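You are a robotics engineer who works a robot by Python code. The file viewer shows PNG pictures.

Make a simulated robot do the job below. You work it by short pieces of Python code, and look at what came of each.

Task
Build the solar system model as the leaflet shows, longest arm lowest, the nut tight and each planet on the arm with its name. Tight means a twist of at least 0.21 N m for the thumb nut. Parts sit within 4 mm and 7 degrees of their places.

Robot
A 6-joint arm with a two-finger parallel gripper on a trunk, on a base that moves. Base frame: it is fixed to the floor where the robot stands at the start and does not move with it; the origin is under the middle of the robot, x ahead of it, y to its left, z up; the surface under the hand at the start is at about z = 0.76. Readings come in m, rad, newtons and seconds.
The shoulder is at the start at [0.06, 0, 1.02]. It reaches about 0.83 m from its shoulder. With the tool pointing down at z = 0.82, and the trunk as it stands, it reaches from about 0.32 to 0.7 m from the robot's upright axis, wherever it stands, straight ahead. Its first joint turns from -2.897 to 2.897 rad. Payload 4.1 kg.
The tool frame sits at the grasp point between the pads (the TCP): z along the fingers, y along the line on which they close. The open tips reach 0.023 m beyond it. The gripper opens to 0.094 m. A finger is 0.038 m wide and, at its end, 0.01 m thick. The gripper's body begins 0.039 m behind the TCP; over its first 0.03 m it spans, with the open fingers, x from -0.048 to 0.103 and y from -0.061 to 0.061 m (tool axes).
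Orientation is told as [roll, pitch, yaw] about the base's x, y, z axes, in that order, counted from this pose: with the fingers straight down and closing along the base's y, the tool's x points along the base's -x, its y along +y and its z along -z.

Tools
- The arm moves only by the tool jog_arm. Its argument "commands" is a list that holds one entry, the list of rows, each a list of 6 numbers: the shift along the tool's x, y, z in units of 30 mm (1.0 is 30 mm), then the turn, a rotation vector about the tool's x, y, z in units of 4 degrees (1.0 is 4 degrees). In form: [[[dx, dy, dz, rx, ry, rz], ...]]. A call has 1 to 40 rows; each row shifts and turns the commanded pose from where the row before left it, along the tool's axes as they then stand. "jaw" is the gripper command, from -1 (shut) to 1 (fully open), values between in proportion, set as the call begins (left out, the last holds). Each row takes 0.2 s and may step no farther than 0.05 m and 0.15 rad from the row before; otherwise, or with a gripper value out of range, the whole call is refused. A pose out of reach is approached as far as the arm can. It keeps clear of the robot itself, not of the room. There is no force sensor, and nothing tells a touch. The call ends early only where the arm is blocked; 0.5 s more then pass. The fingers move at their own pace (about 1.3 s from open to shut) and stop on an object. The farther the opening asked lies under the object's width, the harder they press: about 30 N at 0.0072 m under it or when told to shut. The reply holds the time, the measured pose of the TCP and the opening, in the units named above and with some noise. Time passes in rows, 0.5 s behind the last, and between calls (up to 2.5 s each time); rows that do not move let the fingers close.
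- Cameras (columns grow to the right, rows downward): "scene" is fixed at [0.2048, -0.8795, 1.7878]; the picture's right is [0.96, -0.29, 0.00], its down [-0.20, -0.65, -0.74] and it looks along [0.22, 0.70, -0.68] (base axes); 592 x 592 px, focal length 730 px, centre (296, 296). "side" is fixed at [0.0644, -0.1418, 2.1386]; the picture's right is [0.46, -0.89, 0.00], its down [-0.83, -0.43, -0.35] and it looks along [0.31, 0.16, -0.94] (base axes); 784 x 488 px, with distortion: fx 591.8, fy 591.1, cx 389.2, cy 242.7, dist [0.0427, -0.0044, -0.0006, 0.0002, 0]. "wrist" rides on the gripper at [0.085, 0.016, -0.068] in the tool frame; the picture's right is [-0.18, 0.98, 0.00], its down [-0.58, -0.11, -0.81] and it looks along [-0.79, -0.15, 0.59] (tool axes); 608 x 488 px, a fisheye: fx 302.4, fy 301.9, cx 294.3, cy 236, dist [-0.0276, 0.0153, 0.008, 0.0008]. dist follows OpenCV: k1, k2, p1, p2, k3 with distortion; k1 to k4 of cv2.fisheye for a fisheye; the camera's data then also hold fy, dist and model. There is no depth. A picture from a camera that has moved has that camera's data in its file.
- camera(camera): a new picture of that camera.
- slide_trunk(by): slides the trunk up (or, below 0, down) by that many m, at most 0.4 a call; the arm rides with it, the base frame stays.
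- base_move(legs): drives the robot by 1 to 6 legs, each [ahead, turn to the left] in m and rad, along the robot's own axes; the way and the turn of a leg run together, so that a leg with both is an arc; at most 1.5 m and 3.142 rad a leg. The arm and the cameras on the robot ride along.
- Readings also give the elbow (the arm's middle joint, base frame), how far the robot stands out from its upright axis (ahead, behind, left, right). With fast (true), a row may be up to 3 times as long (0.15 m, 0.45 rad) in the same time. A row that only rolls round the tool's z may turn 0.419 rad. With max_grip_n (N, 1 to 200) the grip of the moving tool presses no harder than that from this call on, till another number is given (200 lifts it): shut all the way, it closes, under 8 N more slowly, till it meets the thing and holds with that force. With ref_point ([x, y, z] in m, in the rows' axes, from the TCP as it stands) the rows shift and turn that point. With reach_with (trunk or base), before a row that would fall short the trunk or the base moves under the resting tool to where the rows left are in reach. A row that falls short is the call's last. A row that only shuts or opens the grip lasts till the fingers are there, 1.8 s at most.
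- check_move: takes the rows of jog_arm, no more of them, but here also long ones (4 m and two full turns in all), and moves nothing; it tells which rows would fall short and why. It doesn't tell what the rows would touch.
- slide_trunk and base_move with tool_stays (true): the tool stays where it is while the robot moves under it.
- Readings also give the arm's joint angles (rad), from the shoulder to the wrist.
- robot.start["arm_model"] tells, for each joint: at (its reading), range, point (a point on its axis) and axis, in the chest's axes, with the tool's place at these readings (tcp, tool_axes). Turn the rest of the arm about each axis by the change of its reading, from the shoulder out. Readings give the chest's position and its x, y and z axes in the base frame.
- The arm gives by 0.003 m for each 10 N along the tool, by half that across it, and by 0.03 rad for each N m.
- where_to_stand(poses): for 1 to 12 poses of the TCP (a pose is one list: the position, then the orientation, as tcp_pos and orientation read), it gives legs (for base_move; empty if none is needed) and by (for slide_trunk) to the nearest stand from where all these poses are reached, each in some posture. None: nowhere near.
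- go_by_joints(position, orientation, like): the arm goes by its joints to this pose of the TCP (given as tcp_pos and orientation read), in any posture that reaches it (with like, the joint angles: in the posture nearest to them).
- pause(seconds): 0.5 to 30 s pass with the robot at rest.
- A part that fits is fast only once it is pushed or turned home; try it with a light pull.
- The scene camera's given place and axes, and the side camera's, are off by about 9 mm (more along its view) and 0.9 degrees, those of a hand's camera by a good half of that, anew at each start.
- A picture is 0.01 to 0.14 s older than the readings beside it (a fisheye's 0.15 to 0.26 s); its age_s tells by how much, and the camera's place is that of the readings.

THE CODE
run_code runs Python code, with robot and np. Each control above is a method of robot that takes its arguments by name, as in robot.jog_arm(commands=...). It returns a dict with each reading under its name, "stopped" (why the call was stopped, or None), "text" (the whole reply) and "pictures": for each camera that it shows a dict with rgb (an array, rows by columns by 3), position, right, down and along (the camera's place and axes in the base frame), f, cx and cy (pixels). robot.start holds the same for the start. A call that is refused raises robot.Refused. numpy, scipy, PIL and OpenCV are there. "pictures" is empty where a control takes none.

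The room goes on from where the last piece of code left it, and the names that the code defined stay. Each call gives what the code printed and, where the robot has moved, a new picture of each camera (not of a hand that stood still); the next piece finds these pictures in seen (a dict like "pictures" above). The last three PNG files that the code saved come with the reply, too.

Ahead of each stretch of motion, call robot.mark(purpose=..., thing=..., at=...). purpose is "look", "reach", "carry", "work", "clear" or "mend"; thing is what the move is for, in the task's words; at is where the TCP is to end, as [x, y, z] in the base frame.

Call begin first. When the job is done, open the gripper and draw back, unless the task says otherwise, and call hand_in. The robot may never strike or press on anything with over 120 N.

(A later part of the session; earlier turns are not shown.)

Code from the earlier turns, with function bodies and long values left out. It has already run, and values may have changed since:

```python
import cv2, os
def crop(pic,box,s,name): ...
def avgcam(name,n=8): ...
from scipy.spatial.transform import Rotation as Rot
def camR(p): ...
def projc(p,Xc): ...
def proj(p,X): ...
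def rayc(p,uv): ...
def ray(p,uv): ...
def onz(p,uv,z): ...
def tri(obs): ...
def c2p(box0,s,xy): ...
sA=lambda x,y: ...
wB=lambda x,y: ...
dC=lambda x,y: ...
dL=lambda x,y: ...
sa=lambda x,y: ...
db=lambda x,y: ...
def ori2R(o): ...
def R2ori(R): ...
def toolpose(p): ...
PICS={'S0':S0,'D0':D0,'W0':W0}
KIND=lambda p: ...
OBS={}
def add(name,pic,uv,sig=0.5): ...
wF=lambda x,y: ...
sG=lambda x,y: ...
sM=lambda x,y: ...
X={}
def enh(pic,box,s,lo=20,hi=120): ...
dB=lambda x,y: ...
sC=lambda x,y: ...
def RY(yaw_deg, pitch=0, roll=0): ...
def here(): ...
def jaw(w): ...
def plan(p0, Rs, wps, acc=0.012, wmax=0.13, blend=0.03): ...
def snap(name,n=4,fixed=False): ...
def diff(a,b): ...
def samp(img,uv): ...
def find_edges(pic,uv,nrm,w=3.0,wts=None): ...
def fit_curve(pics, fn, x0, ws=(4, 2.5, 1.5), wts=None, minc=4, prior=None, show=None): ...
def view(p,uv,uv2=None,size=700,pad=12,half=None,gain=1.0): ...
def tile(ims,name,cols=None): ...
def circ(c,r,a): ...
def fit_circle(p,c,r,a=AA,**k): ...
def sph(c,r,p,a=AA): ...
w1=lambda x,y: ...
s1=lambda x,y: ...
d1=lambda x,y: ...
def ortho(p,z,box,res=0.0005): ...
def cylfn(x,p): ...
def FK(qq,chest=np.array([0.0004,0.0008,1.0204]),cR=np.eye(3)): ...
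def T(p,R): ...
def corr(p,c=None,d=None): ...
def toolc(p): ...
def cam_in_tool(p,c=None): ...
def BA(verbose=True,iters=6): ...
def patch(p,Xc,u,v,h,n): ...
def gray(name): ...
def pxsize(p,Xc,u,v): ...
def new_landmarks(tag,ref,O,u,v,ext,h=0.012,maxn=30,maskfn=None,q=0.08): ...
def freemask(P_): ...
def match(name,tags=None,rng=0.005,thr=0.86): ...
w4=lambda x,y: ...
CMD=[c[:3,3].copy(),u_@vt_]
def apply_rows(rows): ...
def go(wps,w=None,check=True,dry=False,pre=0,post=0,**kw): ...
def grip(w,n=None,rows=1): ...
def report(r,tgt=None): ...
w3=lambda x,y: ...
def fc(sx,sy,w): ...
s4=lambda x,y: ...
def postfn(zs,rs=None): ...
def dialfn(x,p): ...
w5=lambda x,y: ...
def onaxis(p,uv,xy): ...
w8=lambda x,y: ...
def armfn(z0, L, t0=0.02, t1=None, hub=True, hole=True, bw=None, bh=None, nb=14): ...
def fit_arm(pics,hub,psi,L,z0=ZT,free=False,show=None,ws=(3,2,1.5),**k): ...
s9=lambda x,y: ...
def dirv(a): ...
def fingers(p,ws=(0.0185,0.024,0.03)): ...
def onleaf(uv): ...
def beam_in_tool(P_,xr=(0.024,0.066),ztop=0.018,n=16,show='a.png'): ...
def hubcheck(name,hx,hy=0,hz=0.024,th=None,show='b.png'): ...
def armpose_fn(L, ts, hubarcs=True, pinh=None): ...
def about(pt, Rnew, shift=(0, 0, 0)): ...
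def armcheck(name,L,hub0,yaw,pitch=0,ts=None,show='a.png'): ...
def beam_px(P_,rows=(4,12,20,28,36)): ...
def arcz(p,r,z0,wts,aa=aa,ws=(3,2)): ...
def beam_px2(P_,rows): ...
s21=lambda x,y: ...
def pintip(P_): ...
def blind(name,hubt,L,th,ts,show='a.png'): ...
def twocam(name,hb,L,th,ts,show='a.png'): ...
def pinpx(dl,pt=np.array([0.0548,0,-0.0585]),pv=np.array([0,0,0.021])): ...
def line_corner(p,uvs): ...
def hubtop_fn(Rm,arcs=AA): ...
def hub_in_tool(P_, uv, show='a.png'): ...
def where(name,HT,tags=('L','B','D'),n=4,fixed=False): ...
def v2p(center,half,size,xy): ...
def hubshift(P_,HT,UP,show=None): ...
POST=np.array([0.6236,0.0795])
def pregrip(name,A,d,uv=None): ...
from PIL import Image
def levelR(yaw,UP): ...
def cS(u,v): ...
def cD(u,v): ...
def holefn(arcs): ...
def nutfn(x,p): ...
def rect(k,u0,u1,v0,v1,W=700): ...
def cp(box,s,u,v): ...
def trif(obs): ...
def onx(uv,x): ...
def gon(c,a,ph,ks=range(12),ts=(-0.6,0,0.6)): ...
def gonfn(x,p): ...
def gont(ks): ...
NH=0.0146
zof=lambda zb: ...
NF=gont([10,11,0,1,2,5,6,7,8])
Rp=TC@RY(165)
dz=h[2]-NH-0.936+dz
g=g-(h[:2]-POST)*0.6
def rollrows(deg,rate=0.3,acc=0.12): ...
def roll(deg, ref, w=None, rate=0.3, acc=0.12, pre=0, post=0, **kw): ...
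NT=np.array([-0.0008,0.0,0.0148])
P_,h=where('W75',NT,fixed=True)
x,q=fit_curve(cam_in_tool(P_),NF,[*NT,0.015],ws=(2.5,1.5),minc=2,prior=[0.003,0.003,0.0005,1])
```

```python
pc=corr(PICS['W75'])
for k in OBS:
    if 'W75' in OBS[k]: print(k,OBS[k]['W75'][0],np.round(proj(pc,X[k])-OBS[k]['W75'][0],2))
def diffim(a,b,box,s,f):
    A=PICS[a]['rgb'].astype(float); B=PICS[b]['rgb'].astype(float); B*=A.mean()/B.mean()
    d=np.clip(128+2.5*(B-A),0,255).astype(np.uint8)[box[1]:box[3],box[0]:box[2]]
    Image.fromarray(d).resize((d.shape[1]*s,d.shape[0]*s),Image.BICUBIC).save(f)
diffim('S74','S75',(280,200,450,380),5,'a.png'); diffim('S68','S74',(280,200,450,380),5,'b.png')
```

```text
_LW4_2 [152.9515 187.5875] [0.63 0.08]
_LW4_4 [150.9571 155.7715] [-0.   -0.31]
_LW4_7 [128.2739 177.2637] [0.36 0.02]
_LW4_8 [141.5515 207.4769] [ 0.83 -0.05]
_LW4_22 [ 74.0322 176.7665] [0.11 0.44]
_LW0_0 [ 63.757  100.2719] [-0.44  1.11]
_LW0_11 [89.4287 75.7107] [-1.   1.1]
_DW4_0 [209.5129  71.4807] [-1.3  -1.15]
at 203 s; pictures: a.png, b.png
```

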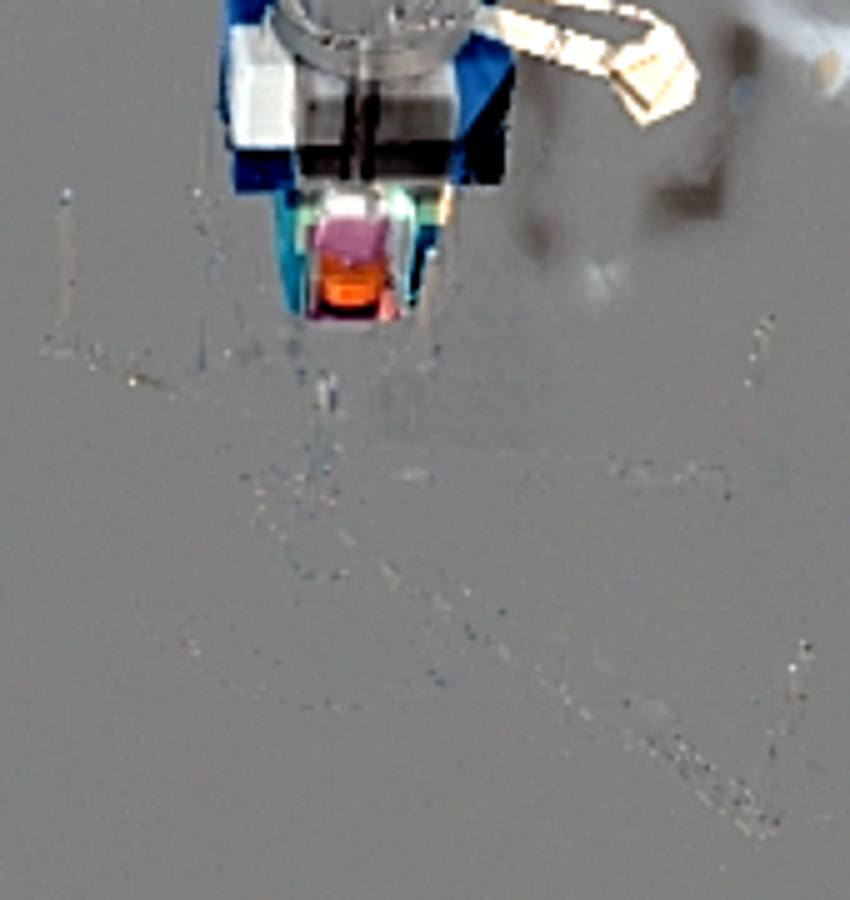

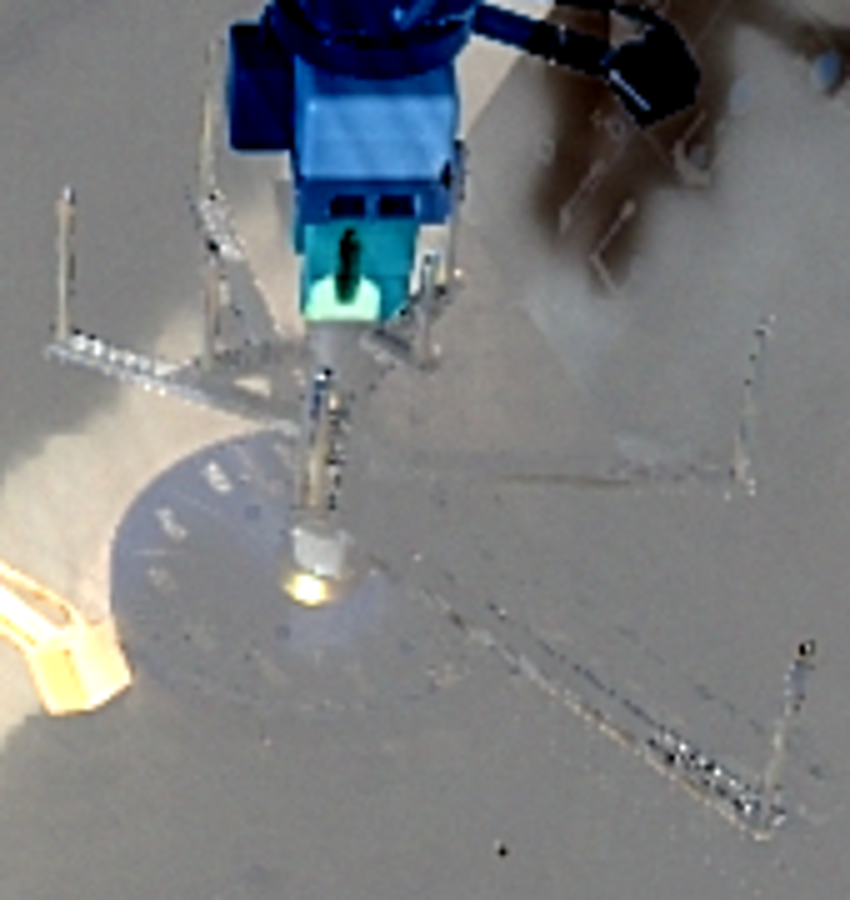

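```python
for k in OBS: OBS[k].pop('W75',None)
PICS['W75'].pop('dpose',None); BA(0,3)
def rowshift(d):
    return [float(v) for v in CMD[1].T@np.array(d)/0.03]+[0.,0.,0.]
def stroke(deg,w,d=(0,0,0),pre=2,post=0,rate=0.3,acc=0.14,first=False):
    sh=[rowshift(d)]; z=[[0.]*6]
    rows=(sh+z*pre if first else z*pre+sh)+rollrows(deg,rate,acc)+z*post
    r=robot.jog_arm(commands=[rows],jaw=jaw(w)); apply_rows(rows); report(r,CMD)
    if r['stopped']: print(r['text']); raise RuntimeError('stopped')
    return r
d=np.array([0.6243,0.0796,CMD[0][2]+0.0034])-CMD[0]; print(d)
r=stroke(-90,0.036,d,pre=3,post=2,first=True)
P_,h=where('W76',np.zeros(3),fixed=True)
def nutpose(P_,z,ph0=None,show=None):
    best=None
    for ph in ([ph0] if ph0 is not None else np.radians([0,10,20])):
        def fn(x,p):
            P1,N1,T1=gon(x[:3],0.0144,x[3]*10,[10,11,0,1,2,3,4,5,7,8,9]); return P1,(N1,T1)
        x,q=fit_curve(cam_in_tool(P_),fn,[0,0,z,ph/10],ws=(4,2.5,1.5),minc=2,prior=[0.003,0.003,0.0005,1],show=show)
        if best is None or q[0]<best[1][0]: best=(x,q)
    x,q=best; return np.round(x[:3]*1000,2),round(np.degrees(x[3]*10)%30,1),q
print(nutpose(P_,h[2]-0.9322,show='b.png'))
crop(P_,(180,40,400,300),4,'a.png')
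```

```text
[-0.0003  0.0006  0.0034]
t 206.1 pos [0.6223 0.0791 0.9475] ori [ -0.01   0.15 167.1 ] open 0.0361 | err mm [-2.01 -0.47  2.51] deg [-0.23 -0.45  0.1 ] q [0.646, 0.44, 0.0, 1.738, 0.0, 0.963, -2.974] chest z 1.0193
8 tool [0.6227 0.0795 0.9475] [ -0.02   0.2  167.18] pt [0.6227 0.0795 0.9475] off post mm [-0.85 -0.03]
(array([ 1.26,  0.6 , 15.04]), np.float64(8.2), (0.21, 30))
at 206 s; pictures: scene, wrist, side, b.png, a.png
```

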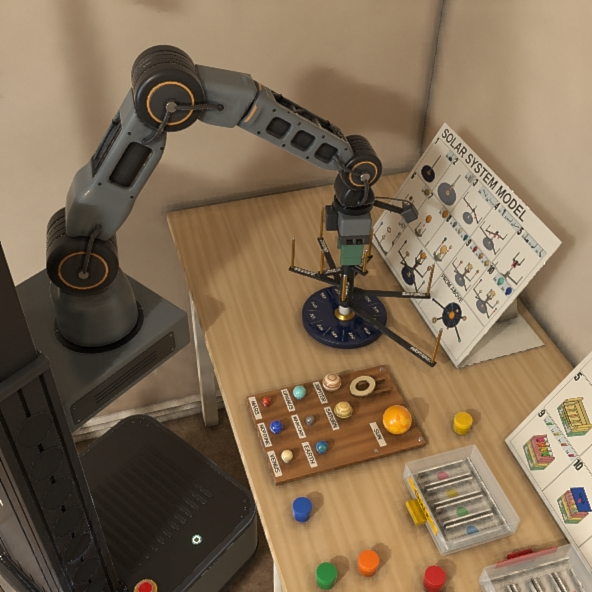

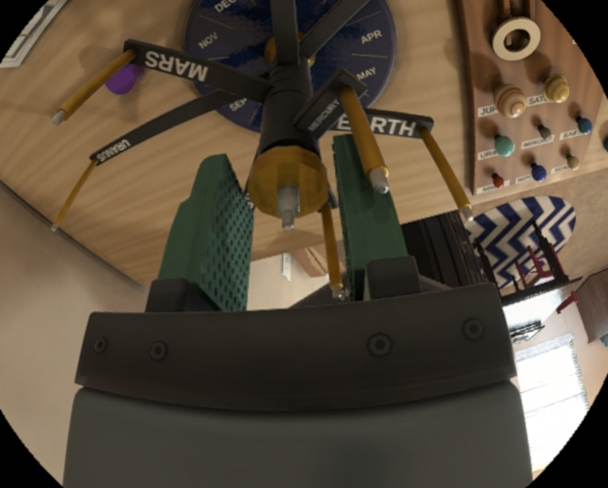

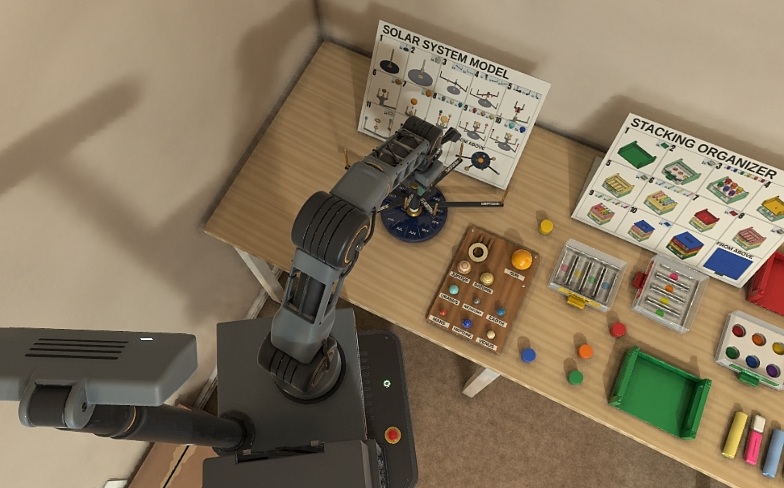

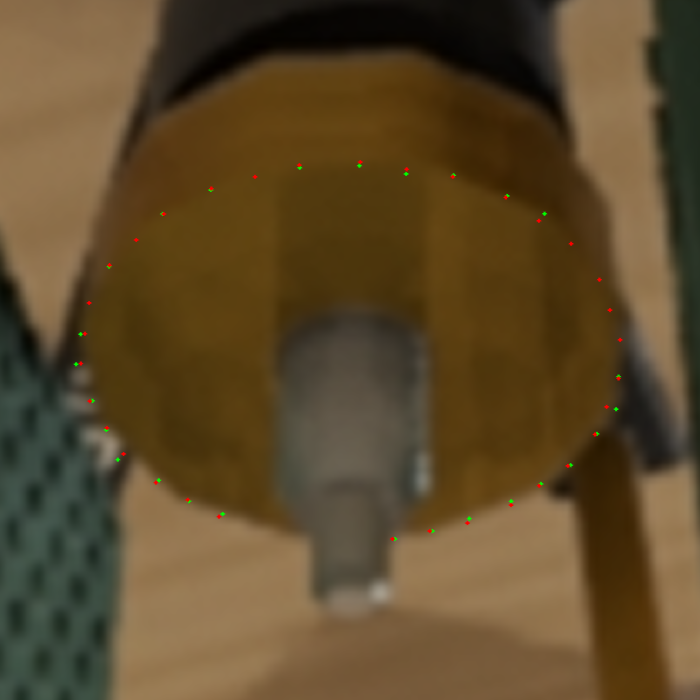

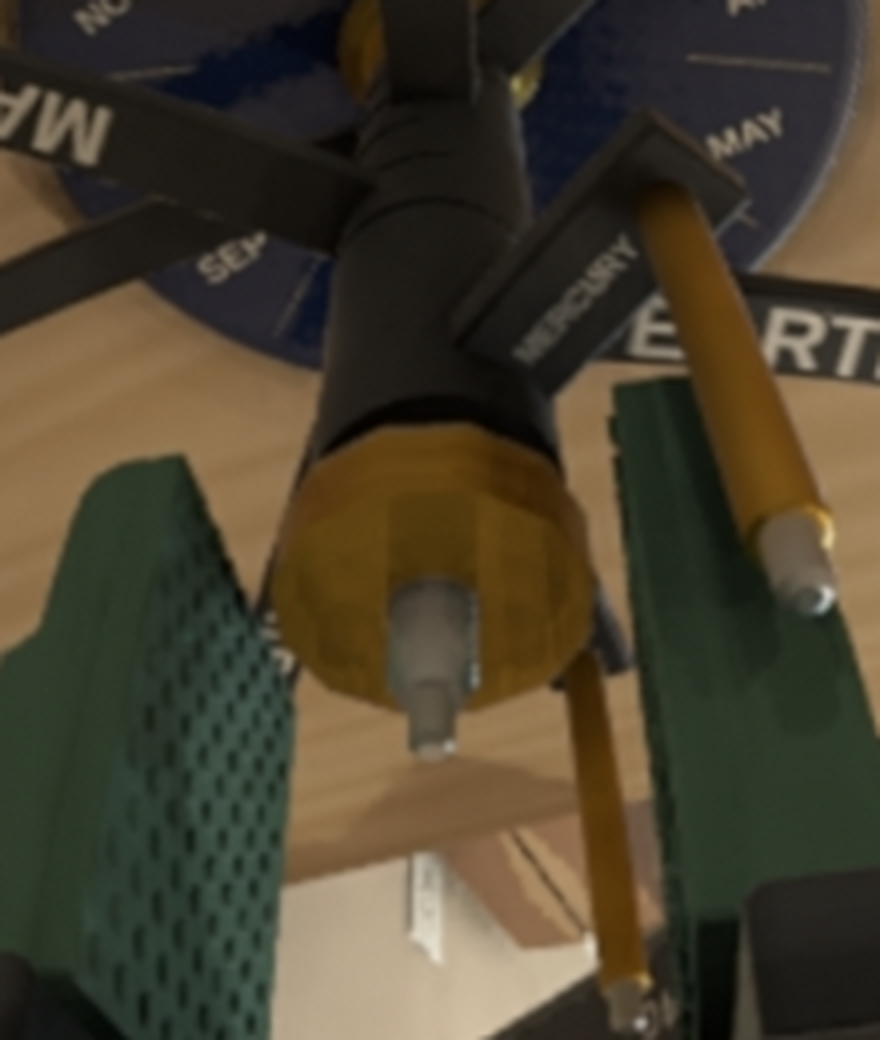

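```python
def yawerr(n=3):
    e=[]
    for i in range(n):
        p,R=here(); e.append(np.degrees(Rot.from_matrix(R@CMD[1].T).as_rotvec())[2])
    return round(float(np.mean(e)),2)
def tipuv(P_,ref='W76'):
    out=[]
    for box in ((280,214,297,234),(276,178,302,194)):
        A=cv2.resize(PICS[ref]['rgb'].astype(np.float32)[box[1]:box[3],box[0]:box[2]],None,fx=8,fy=8,interpolation=cv2.INTER_CUBIC)
        B=cv2.resize(P_['rgb'].astype(np.float32)[box[1]-12:box[3]+12,box[0]-6:box[2]+6],None,fx=8,fy=8,interpolation=cv2.INTER_CUBIC)
        C_=cv2.matchTemplate(B,A,cv2.TM_CCOEFF_NORMED); i,j=np.unravel_index(C_.argmax(),C_.shape); out.append((j/8-6,i/8-12,round(float(C_.max()),2)))
    return out
NW=77; TURN=88
def cycle(d=(0,0,0),push=0.0015):
    global NW,TURN
    r=stroke(90,0.0,np.array(d)+[0,0,-push],pre=3,post=1); TURN+=90
    ye=yawerr(); print('  turned',TURN,'yaw lag',ye)
    if ye>0.55: return False
    r=stroke(-90,0.036,(0,0,push-0.0003),pre=3,post=1,first=True)
    P_=snap('W%d'%NW,3); NW+=1
    print('  nut',nutpose(P_,0.015),tipuv(P_))
    return True
cycle((0.0008,-0.0006,0)) and cycle()
crop(PICS['W%d'%(NW-1)],(180,40,400,300),4,'a.png')
```

```text
t 209.3 pos [0.6242 0.0808 0.9465] ori [ 0.04 -0.04 77.27] open 0.0268 | err mm [-0.9   1.84  3.08] deg [-0.15 -0.27  0.27] q [0.646, 0.445, 0.0, 1.733, 0.002, 0.962, -1.405] chest z 1.0193
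  turned 178 yaw lag 0.27
t 212.0 pos [0.6249 0.0798 0.9462] ori [  0.09   0.03 167.03] open 0.0360 | err mm [-0.23  0.77  1.56] deg [-0.29 -0.31  0.03] q [0.646, 0.445, 0.0, 1.733, -0.002, 0.965, -2.971] chest z 1.0193
  nut (array([ 0.56,  0.28, 14.05]), np.float64(25.6), (0.23, 29)) [(np.float64(0.125), np.float64(3.625), 0.91), (np.float64(0.0), np.float64(3.75), 0.96)]
t 215.4 pos [0.6233 0.0785 0.9466] ori [ 0.04  0.   77.38] open 0.0269 | err mm [-1.77 -0.54  3.42] deg [-0.19 -0.26  0.38] q [0.648, 0.445, 0.0, 1.731, 0.002, 0.965, -1.41] chest z 1.0193
  turned 268 yaw lag 0.38
t 218.2 pos [0.6247 0.0796 0.9458] ori [  0.15  -0.09 167.28] open 0.0360 | err mm [-0.44  0.57  1.42] deg [-0.33 -0.18  0.28] q [0.646, 0.447, 0.0, 1.731, -0.003, 0.965, -2.974] chest z 1.0193
  nut (array([-0.26,  0.19, 14.57]), np.float64(9.6), (0.17, 29)) [(np.float64(0.0), np.float64(5.5), 0.74), (np.float64(-0.125), np.float64(4.375), 0.94)]
at 218 s; pictures: scene, wrist, side, a.png
```

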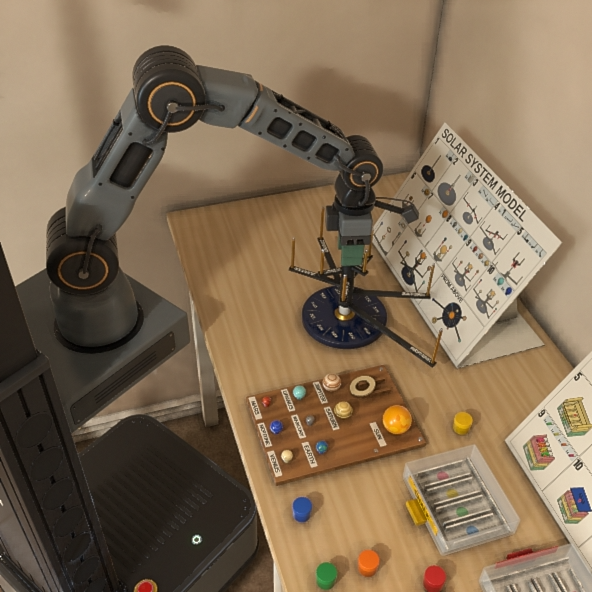

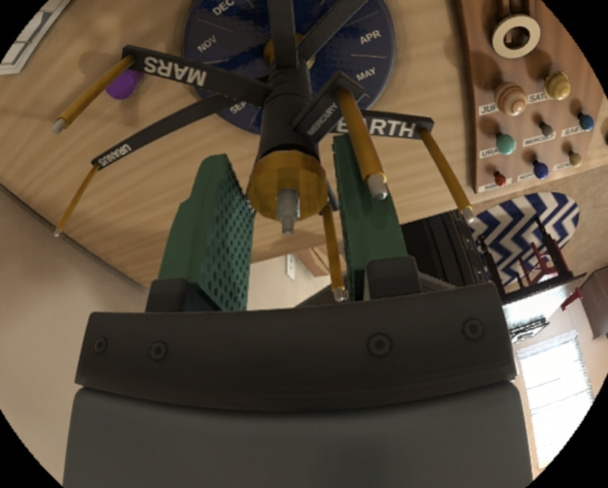

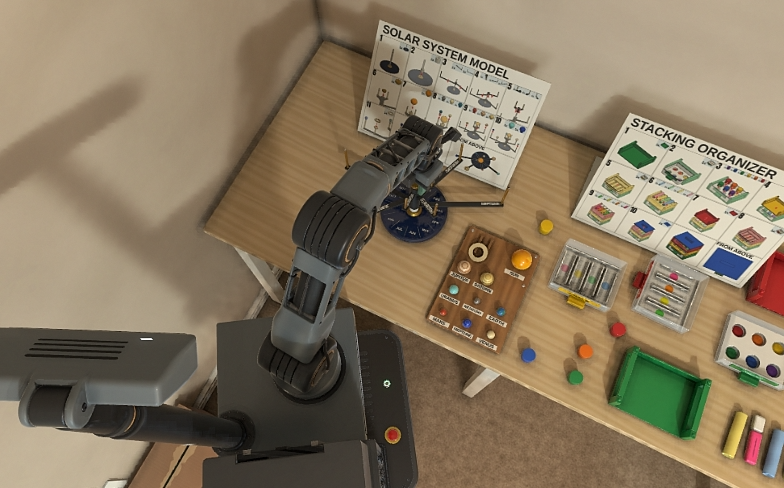

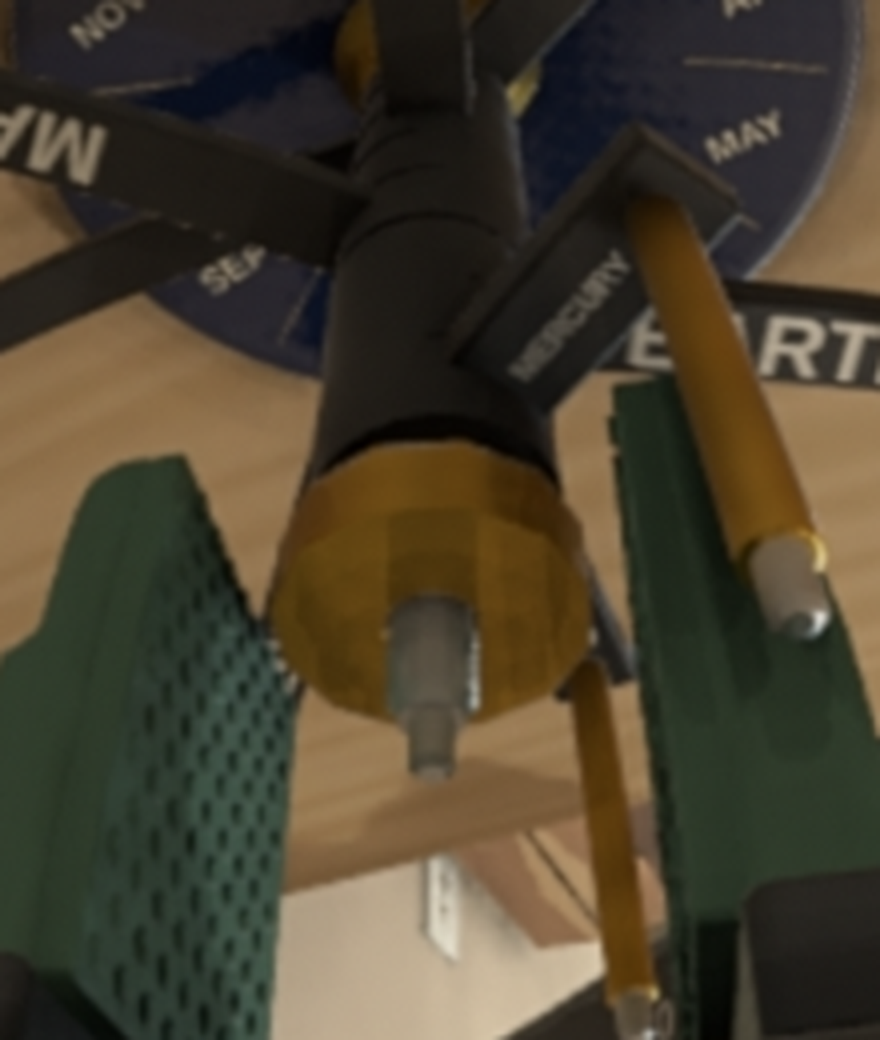

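```python
def edgev(P_,u,v0,v1,sign,ch=None,hw=3):
    im=P_['rgb'].astype(float); im=im.mean(2) if ch is None else im@np.array(ch,float)
    pr=im[:,u-hw:u+hw+1].mean(1); g_=np.gradient(pr)*sign; i=v0+np.argmax(g_[v0:v1]); a,b,c=g_[i-1:i+2]
    return i+0.5*(a-c)/(a-2*b+c)
ims=[]
for k in ['W73','W74','W76','W77','W78']:
    P_=PICS[k]; ct=cam_in_tool(P_)
    vh=edgev(P_,289,134,148,-1); vn=edgev(P_,289,140,156,1,[1,0,-1]); vo=edgev(P_,288,180,195,-1,[1,0,-1]); vt=edgev(P_,288,222,240,1,[1,0,-1],hw=2)
    print(k,np.round([vh,vn,vo,vt,vn-vh,vt-vo],2))
    ims.append(view(P_,np.array([[288,190.]]),size=600,half=62,gain=1.8))
tile(ims,'a.png',cols=3)
```

```text
W73 [140.84 151.49 189.2  230.82  10.65  41.62]
W74 [142.02 150.99 188.5  233.25   8.97  44.75]
W76 [138.11 146.29 183.71 229.14   8.19  45.44]
W77 [141.85 149.69 187.04 233.42   7.83  46.38]
W78 [142.98 150.36 187.81 234.95   7.39  47.14]
at 218 s; pictures: a.png
```

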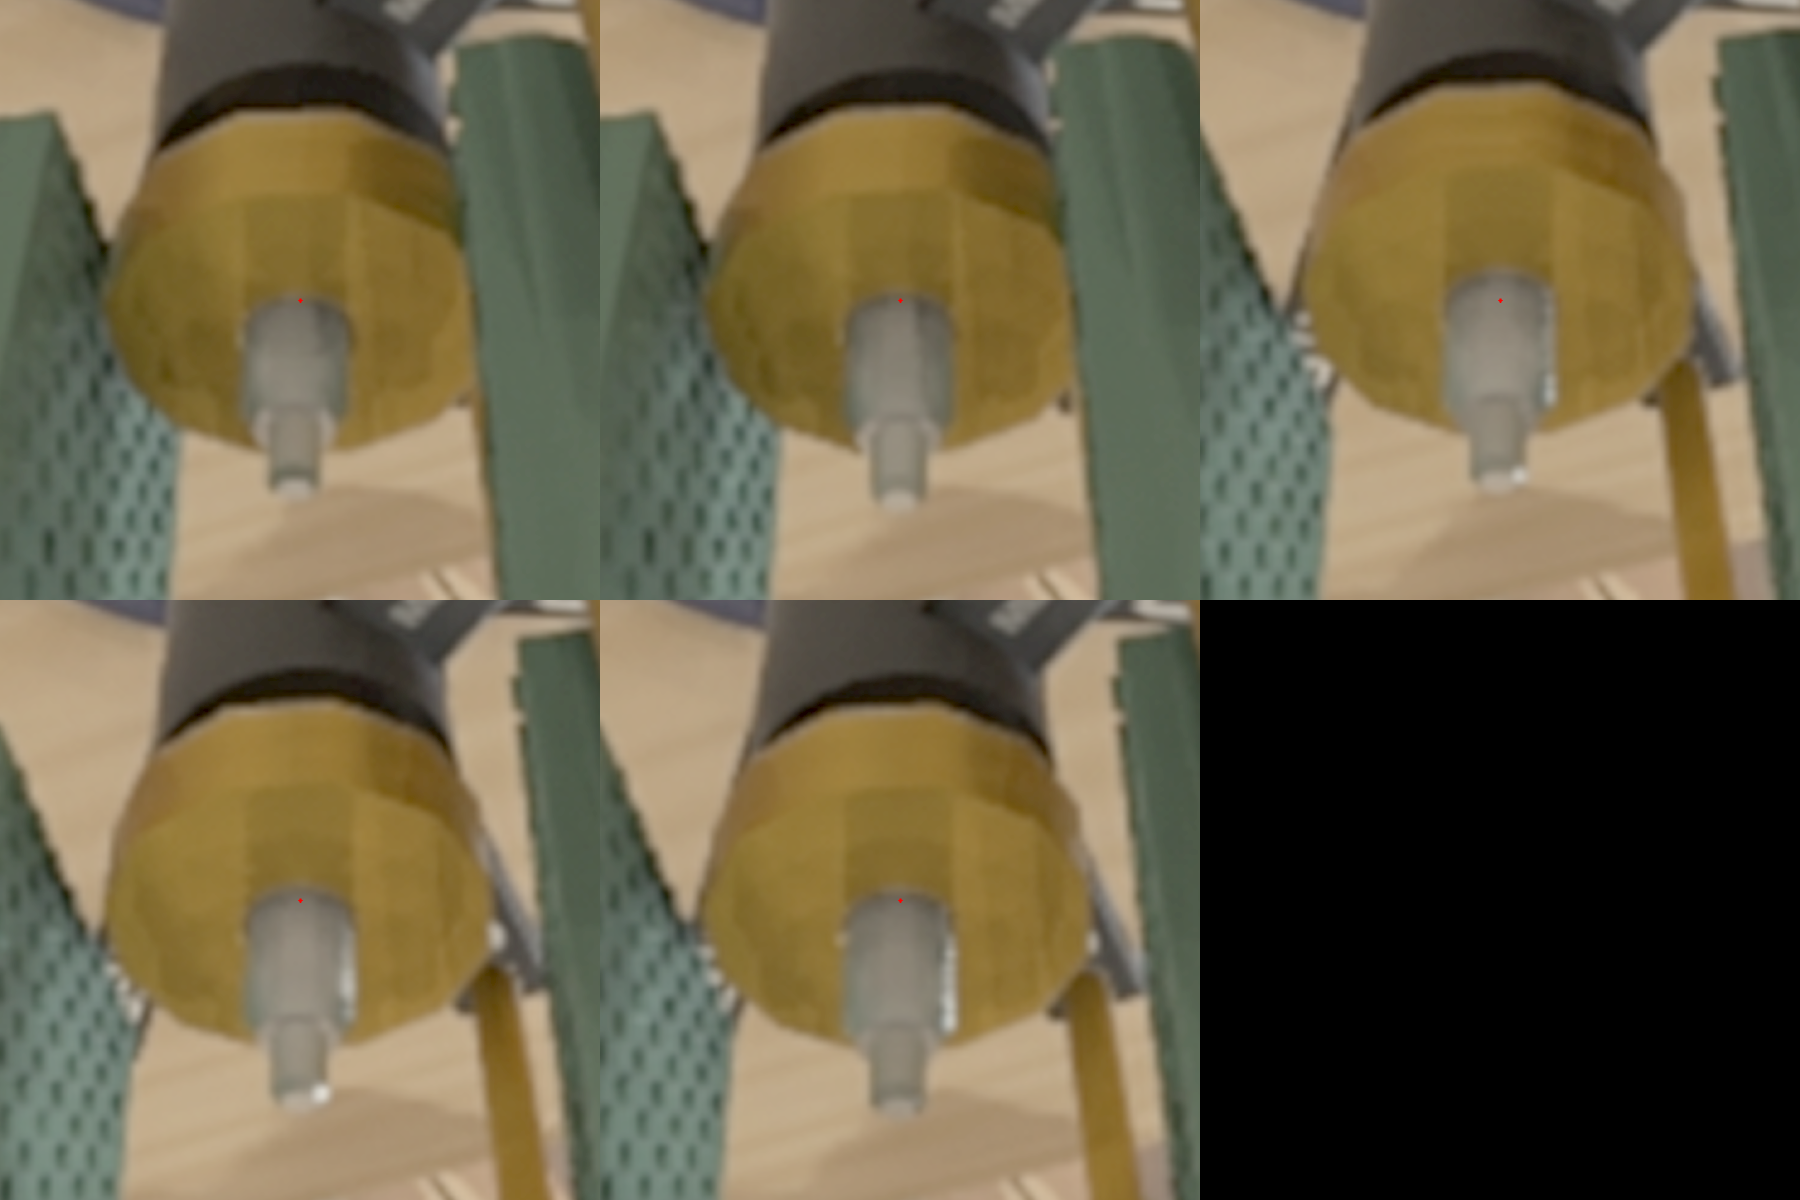

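```python
def gap(P_):
    vh=edgev(P_,289,136,150,-1); vn=edgev(P_,289,140,158,1,[1,0,-1]); vo=edgev(P_,288,180,197,-1,[1,0,-1]); vt=edgev(P_,288,224,250,1,[1,0,-1],hw=2)
    return np.round([vn-vh,vt-vo],2)
def track(S,ref,box,m=8):
    A=cv2.resize(ref['rgb'].astype(np.float32)[box[1]:box[3],box[0]:box[2]],None,fx=8,fy=8,interpolation=cv2.INTER_CUBIC)
    B=cv2.resize(S['rgb'].astype(np.float32)[box[1]-m:box[3]+m,box[0]-m:box[2]+m],None,fx=8,fy=8,interpolation=cv2.INTER_CUBIC)
    C_=cv2.matchTemplate(B,A,cv2.TM_CCOEFF_NORMED); i,j=np.unravel_index(C_.argmax(),C_.shape); return (float(j/8-m),float(i/8-m),round(float(C_.max()),2))
def arms():
    S=avgcam('scene',3)[0]
    return dict(nep=track(S,PICS['S76'],(418,348,442,370)),sat=track(S,PICS['S76'],(410,286,436,302)),dial=track(S,PICS['S76'],(312,318,360,346)))
def cycle(a=93,b=93,d=(0,0,0),push=0.001):
    global NW,TURN
    r=stroke(a,0.0,np.array(d)+[0,0,-push],pre=3,post=1); TURN+=a
    ye=yawerr(); A=arms(); print('  turned',TURN,'yaw lag',ye,A)
    if ye>0.55 or max(abs(A['nep'][0]),abs(A['nep'][1]))>0.7: return False
    r=stroke(-b,0.036,(0,0,push-0.0003),pre=3,post=1,first=True)
    P_=snap('W%d'%NW,3); NW+=1
    print('  nut',nutpose(P_,0.015),gap(P_))
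    return True
print(arms())
cycle(92,93) and cycle() and cycle() and cycle()
crop(PICS['W%d'%(NW-1)],(180,40,400,300),4,'a.png')
```

```text
{'nep': (0.0, 0.0, 1.0), 'sat': (0.0, 0.125, 0.99), 'dial': (0.0, 0.0, 1.0)}
t 221.4 pos [0.624  0.0774 0.9456] ori [ 0.29 -0.01 74.87] open 0.0268 | err mm [-1.09 -1.62  2.27] deg [-0.11 -0.03 -0.13] q [0.648, 0.449, 0.0, 1.731, 0.003, 0.965, -1.368] chest z 1.0194
  turned 360 yaw lag -0.13 {'nep': (0.0, 0.0, 0.99), 'sat': (0.0, 0.125, 0.99), 'dial': (0.0, 0.0, 1.0)}
t 224.6 pos [0.6246 0.0788 0.9469] ori [ -0.05  -0.19 168.23] open 0.0359 | err mm [-0.45 -0.19  2.82] deg [-0.11 -0.13  0.23] q [0.648, 0.447, 0.0, 1.73, 0.003, 0.969, -2.998] chest z 1.0193
  nut (array([ 0.12,  0.39, 15.13]), np.float64(7.1), (0.2, 27)) [ 6.92 47.46]
t 227.8 pos [0.624  0.0786 0.9463] ori [-0.14 -0.1  75.35] open 0.0269 | err mm [-1.13 -0.44  3.21] deg [-0.14 -0.46  0.35] q [0.648, 0.443, 0.0, 1.735, 0.003, 0.962, -1.375] chest z 1.0193
  turned 453 yaw lag 0.35 {'nep': (0.0, 0.0, 1.0), 'sat': (0.0, 0.125, 0.99), 'dial': (0.0, 0.0, 1.0)}
t 231.0 pos [0.6247 0.0793 0.9458] ori [  0.02  -0.06 168.39] open 0.0359 | err mm [-0.42  0.27  2.02] deg [-0.2  -0.23  0.39] q [0.648, 0.447, 0.0, 1.731, 0.0, 0.965, -2.995] chest z 1.0193
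  nut (array([-0.26,  0.08, 15.23]), np.float64(14.0), (0.16, 28)) [ 6.53 48.13]
t 234.2 pos [0.6245 0.0794 0.9463] ori [-0.05 -0.22 75.1 ] open 0.0270 | err mm [-0.56  0.36  3.57] deg [-0.  -0.4  0.1] q [0.648, 0.445, 0.0, 1.737, 0.003, 0.958, -1.372] chest z 1.0193
  turned 546 yaw lag 0.1 {'nep': (0.0, 0.0, 0.99), 'sat': (0.0, 0.125, 0.99), 'dial': (0.0, 0.0, 1.0)}
t 237.4 pos [0.624  0.0789 0.9451] ori [  0.01  -0.13 168.47] open 0.0359 | err mm [-1.14 -0.11  1.62] deg [-0.19 -0.17  0.47] q [0.646, 0.449, 0.0, 1.731, -0.002, 0.965, -2.995] chest z 1.0193
  nut (array([-0.45,  0.18, 15.36]), np.float64(6.6), (0.18, 29)) [ 6.39 48.56]
t 240.6 pos [0.6221 0.0779 0.9452] ori [ 0.03 -0.15 74.99] open 0.0270 | err mm [-3.01 -1.07  2.75] deg [-0.05 -0.31 -0.02] q [0.648, 0.447, 0.0, 1.735, 0.003, 0.96, -1.372] chest z 1.0193
  turned 639 yaw lag -0.02 {'nep': (0.0, 0.125, 0.99), 'sat': (0.0, 0.125, 0.98), 'dial': (0.0, 0.0, 1.0)}
t 244.0 pos [0.6239 0.0793 0.946 ] ori [  0.22  -0.13 168.21] open 0.0360 | err mm [-1.24  0.3   2.86] deg [-0.38 -0.13  0.22] q [0.646, 0.449, 0.0, 1.731, -0.002, 0.965, -2.99] chest z 1.0193
  nut (array([-0.34,  0.06, 15.83]), np.float64(10.7), (0.14, 26)) [ 6.08 49.24]
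at 244 s; pictures: scene, wrist, side, a.png
```

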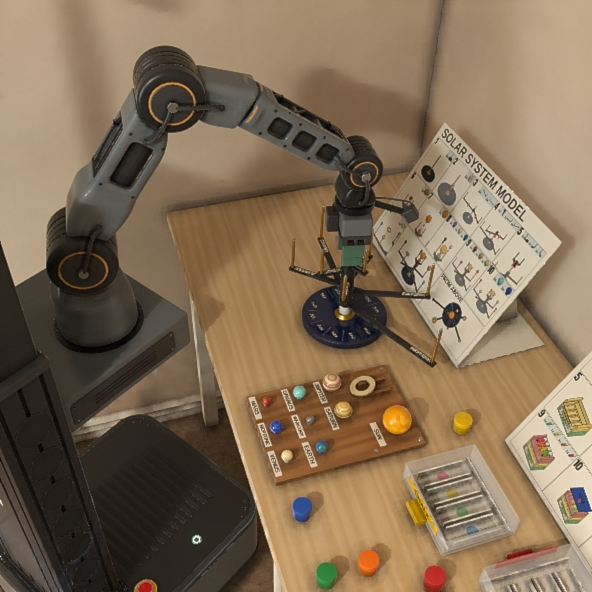

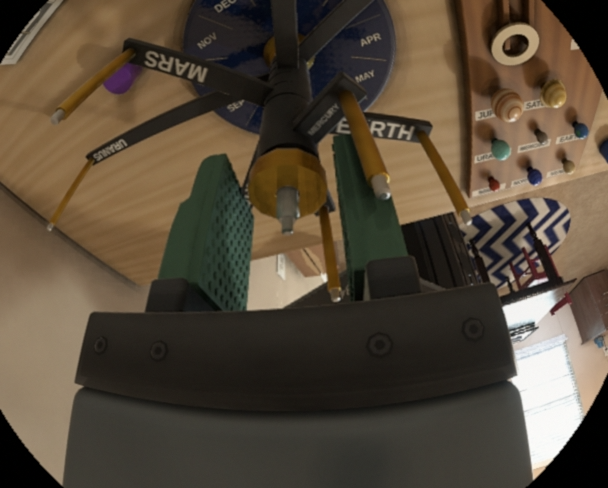

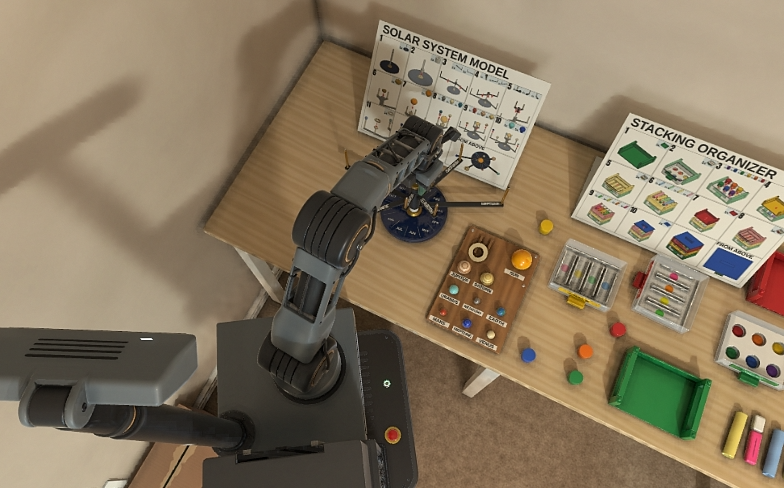

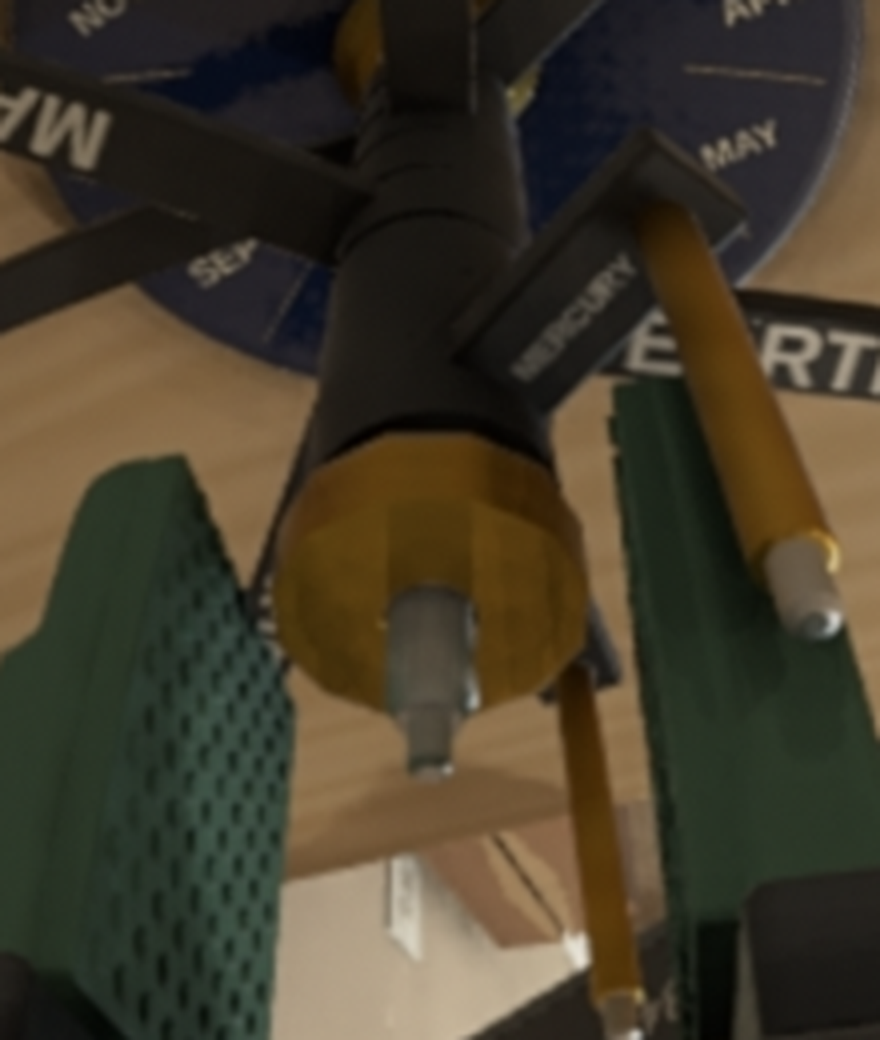

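```python
cycle(d=(0.0005,0,-0.0008)) and cycle()
crop(PICS['W%d'%(NW-1)],(180,40,400,300),4,'a.png')
```

```text
t 247.2 pos [0.6241 0.0785 0.9453] ori [ 0.11 -0.19 75.19] open 0.0270 | err mm [-1.47 -0.46  3.89] deg [ 0.02 -0.24  0.19] q [0.649, 0.449, 0.0, 1.733, 0.005, 0.962, -1.374] chest z 1.0193
  turned 732 yaw lag 0.19 {'nep': (0.0, 0.125, 0.99), 'sat': (0.0, 0.125, 0.98), 'dial': (0.0, 0.0, 1.0)}
t 250.4 pos [0.6273 0.08   0.944 ] ori [ -0.2   -0.13 168.16] open 0.0360 | err mm [1.7  0.97 1.97] deg [ 0.02 -0.22  0.16] q [0.648, 0.452, 0.0, 1.728, 0.005, 0.963, -2.998] chest z 1.0193
  nut (array([-1.42,  0.89, 14.86]), np.float64(8.2), (0.15, 30)) [ 6.42 49.64]
t 253.7 pos [0.6234 0.0775 0.9455] ori [-0.07  0.09 75.31] open 0.0274 | err mm [-2.21 -1.46  4.42] deg [-0.3  -0.35  0.31] q [0.648, 0.449, 0.0, 1.737, -0.002, 0.955, -1.372] chest z 1.0193
  turned 825 yaw lag 0.31 {'nep': (0.0, 0.125, 0.99), 'sat': (0.0, 0.125, 0.98), 'dial': (0.0, 0.0, 1.0)}
t 256.9 pos [0.6254 0.0792 0.9437] ori [  0.05   0.05 168.28] open 0.0358 | err mm [-0.23  0.17  1.95] deg [-0.25 -0.33  0.28] q [0.646, 0.449, 0.0, 1.737, 0.0, 0.956, -2.993] chest z 1.0193
  nut (array([ 0.22,  0.76, 14.26]), np.float64(8.6), (0.17, 31)) [ 5.71 51.96]
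at 257 s; pictures: scene, wrist, side, a.png
```

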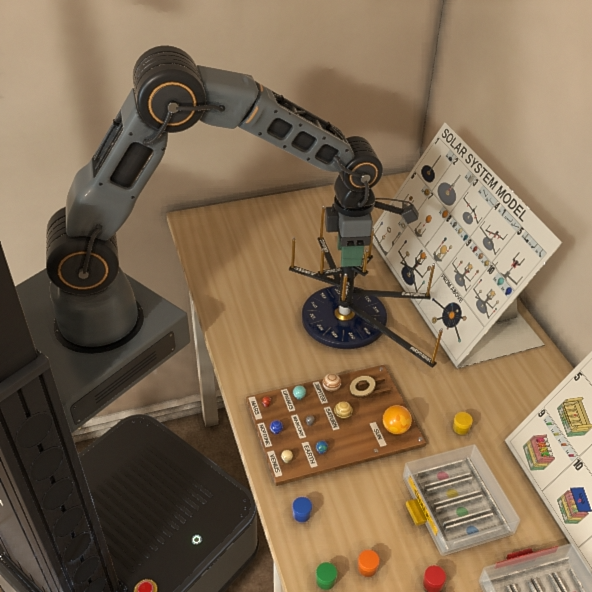

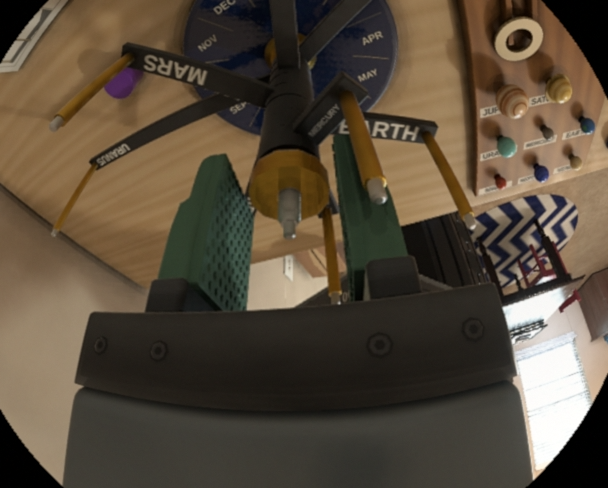

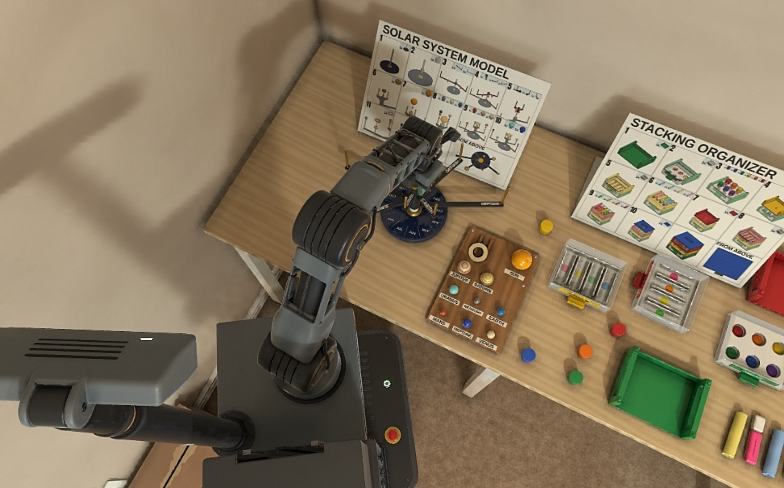

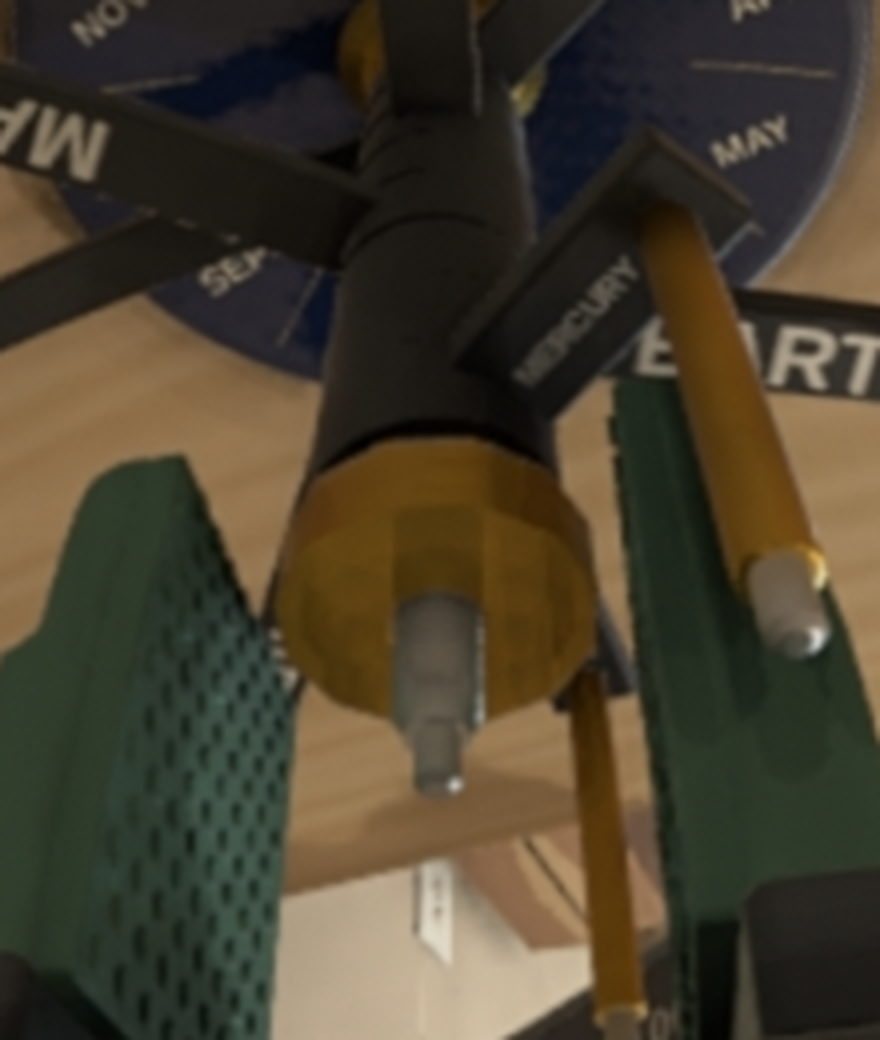

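```python
def step(a,first=False,push=0.001):
    global TURN
    if first: r=stroke(a,0.0,(0,0,-push),pre=3,post=0,rate=0.2,acc=0.2)
    else:
        rows=rollrows(a,0.2,0.2); r=robot.jog_arm(commands=[rows]); apply_rows(rows); report(r,CMD)
        assert not r['stopped']
    TURN+=a
    ye=yawerr(1); A=arms(); print('  turned',TURN,'yaw lag',ye,A)
    return ye<0.6 and max(abs(A['dial'][0]),abs(A['dial'][1]))<0.3 and abs(A['nep'][0])<1.5
ok=step(31,True) and step(31) and step(31)
print(ok)
P_=snap('W%d'%NW,3,fixed=True); NW+=1
crop(P_,(180,40,400,300),4,'a.png')
```

```text
t 259.5 pos [0.6242 0.0786 0.9447] ori [  0.1    0.03 137.03] open 0.0269 | err mm [-1.35 -0.37  3.96] deg [-0.29 -0.25  0.03] q [0.646, 0.45, 0.0, 1.735, 0.0, 0.956, -2.45] chest z 1.0193
  turned 856 yaw lag 0.03 {'nep': (0.0, 0.125, 0.99), 'sat': (0.0, 0.125, 0.98), 'dial': (0.0, 0.0, 1.0)}
t 260.6 pos [0.6237 0.0788 0.9436] ori [  0.12   0.07 105.83] open 0.0269 | err mm [-1.91 -0.18  2.8 ] deg [-0.3  -0.2  -0.17] q [0.646, 0.452, 0.0, 1.735, 0.0, 0.958, -1.908] chest z 1.0193
  turned 887 yaw lag -0.17 {'nep': (0.125, 0.125, 0.99), 'sat': (0.0, 0.25, 0.98), 'dial': (0.0, 0.0, 1.0)}
t 261.8 pos [0.6242 0.0791 0.9434] ori [ 0.08  0.05 75.03] open 0.0269 | err mm [-1.4   0.06  2.64] deg [-0.22 -0.21  0.03] q [0.648, 0.45, 0.0, 1.735, 0.002, 0.956, -1.368] chest z 1.0193
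  turned 918 yaw lag 0.03 {'nep': (0.25, -0.375, 0.95), 'sat': (0.0, 0.25, 0.97), 'dial': (0.0, 0.0, 1.0)}
True
at 262 s; pictures: scene, wrist, side, a.png
```

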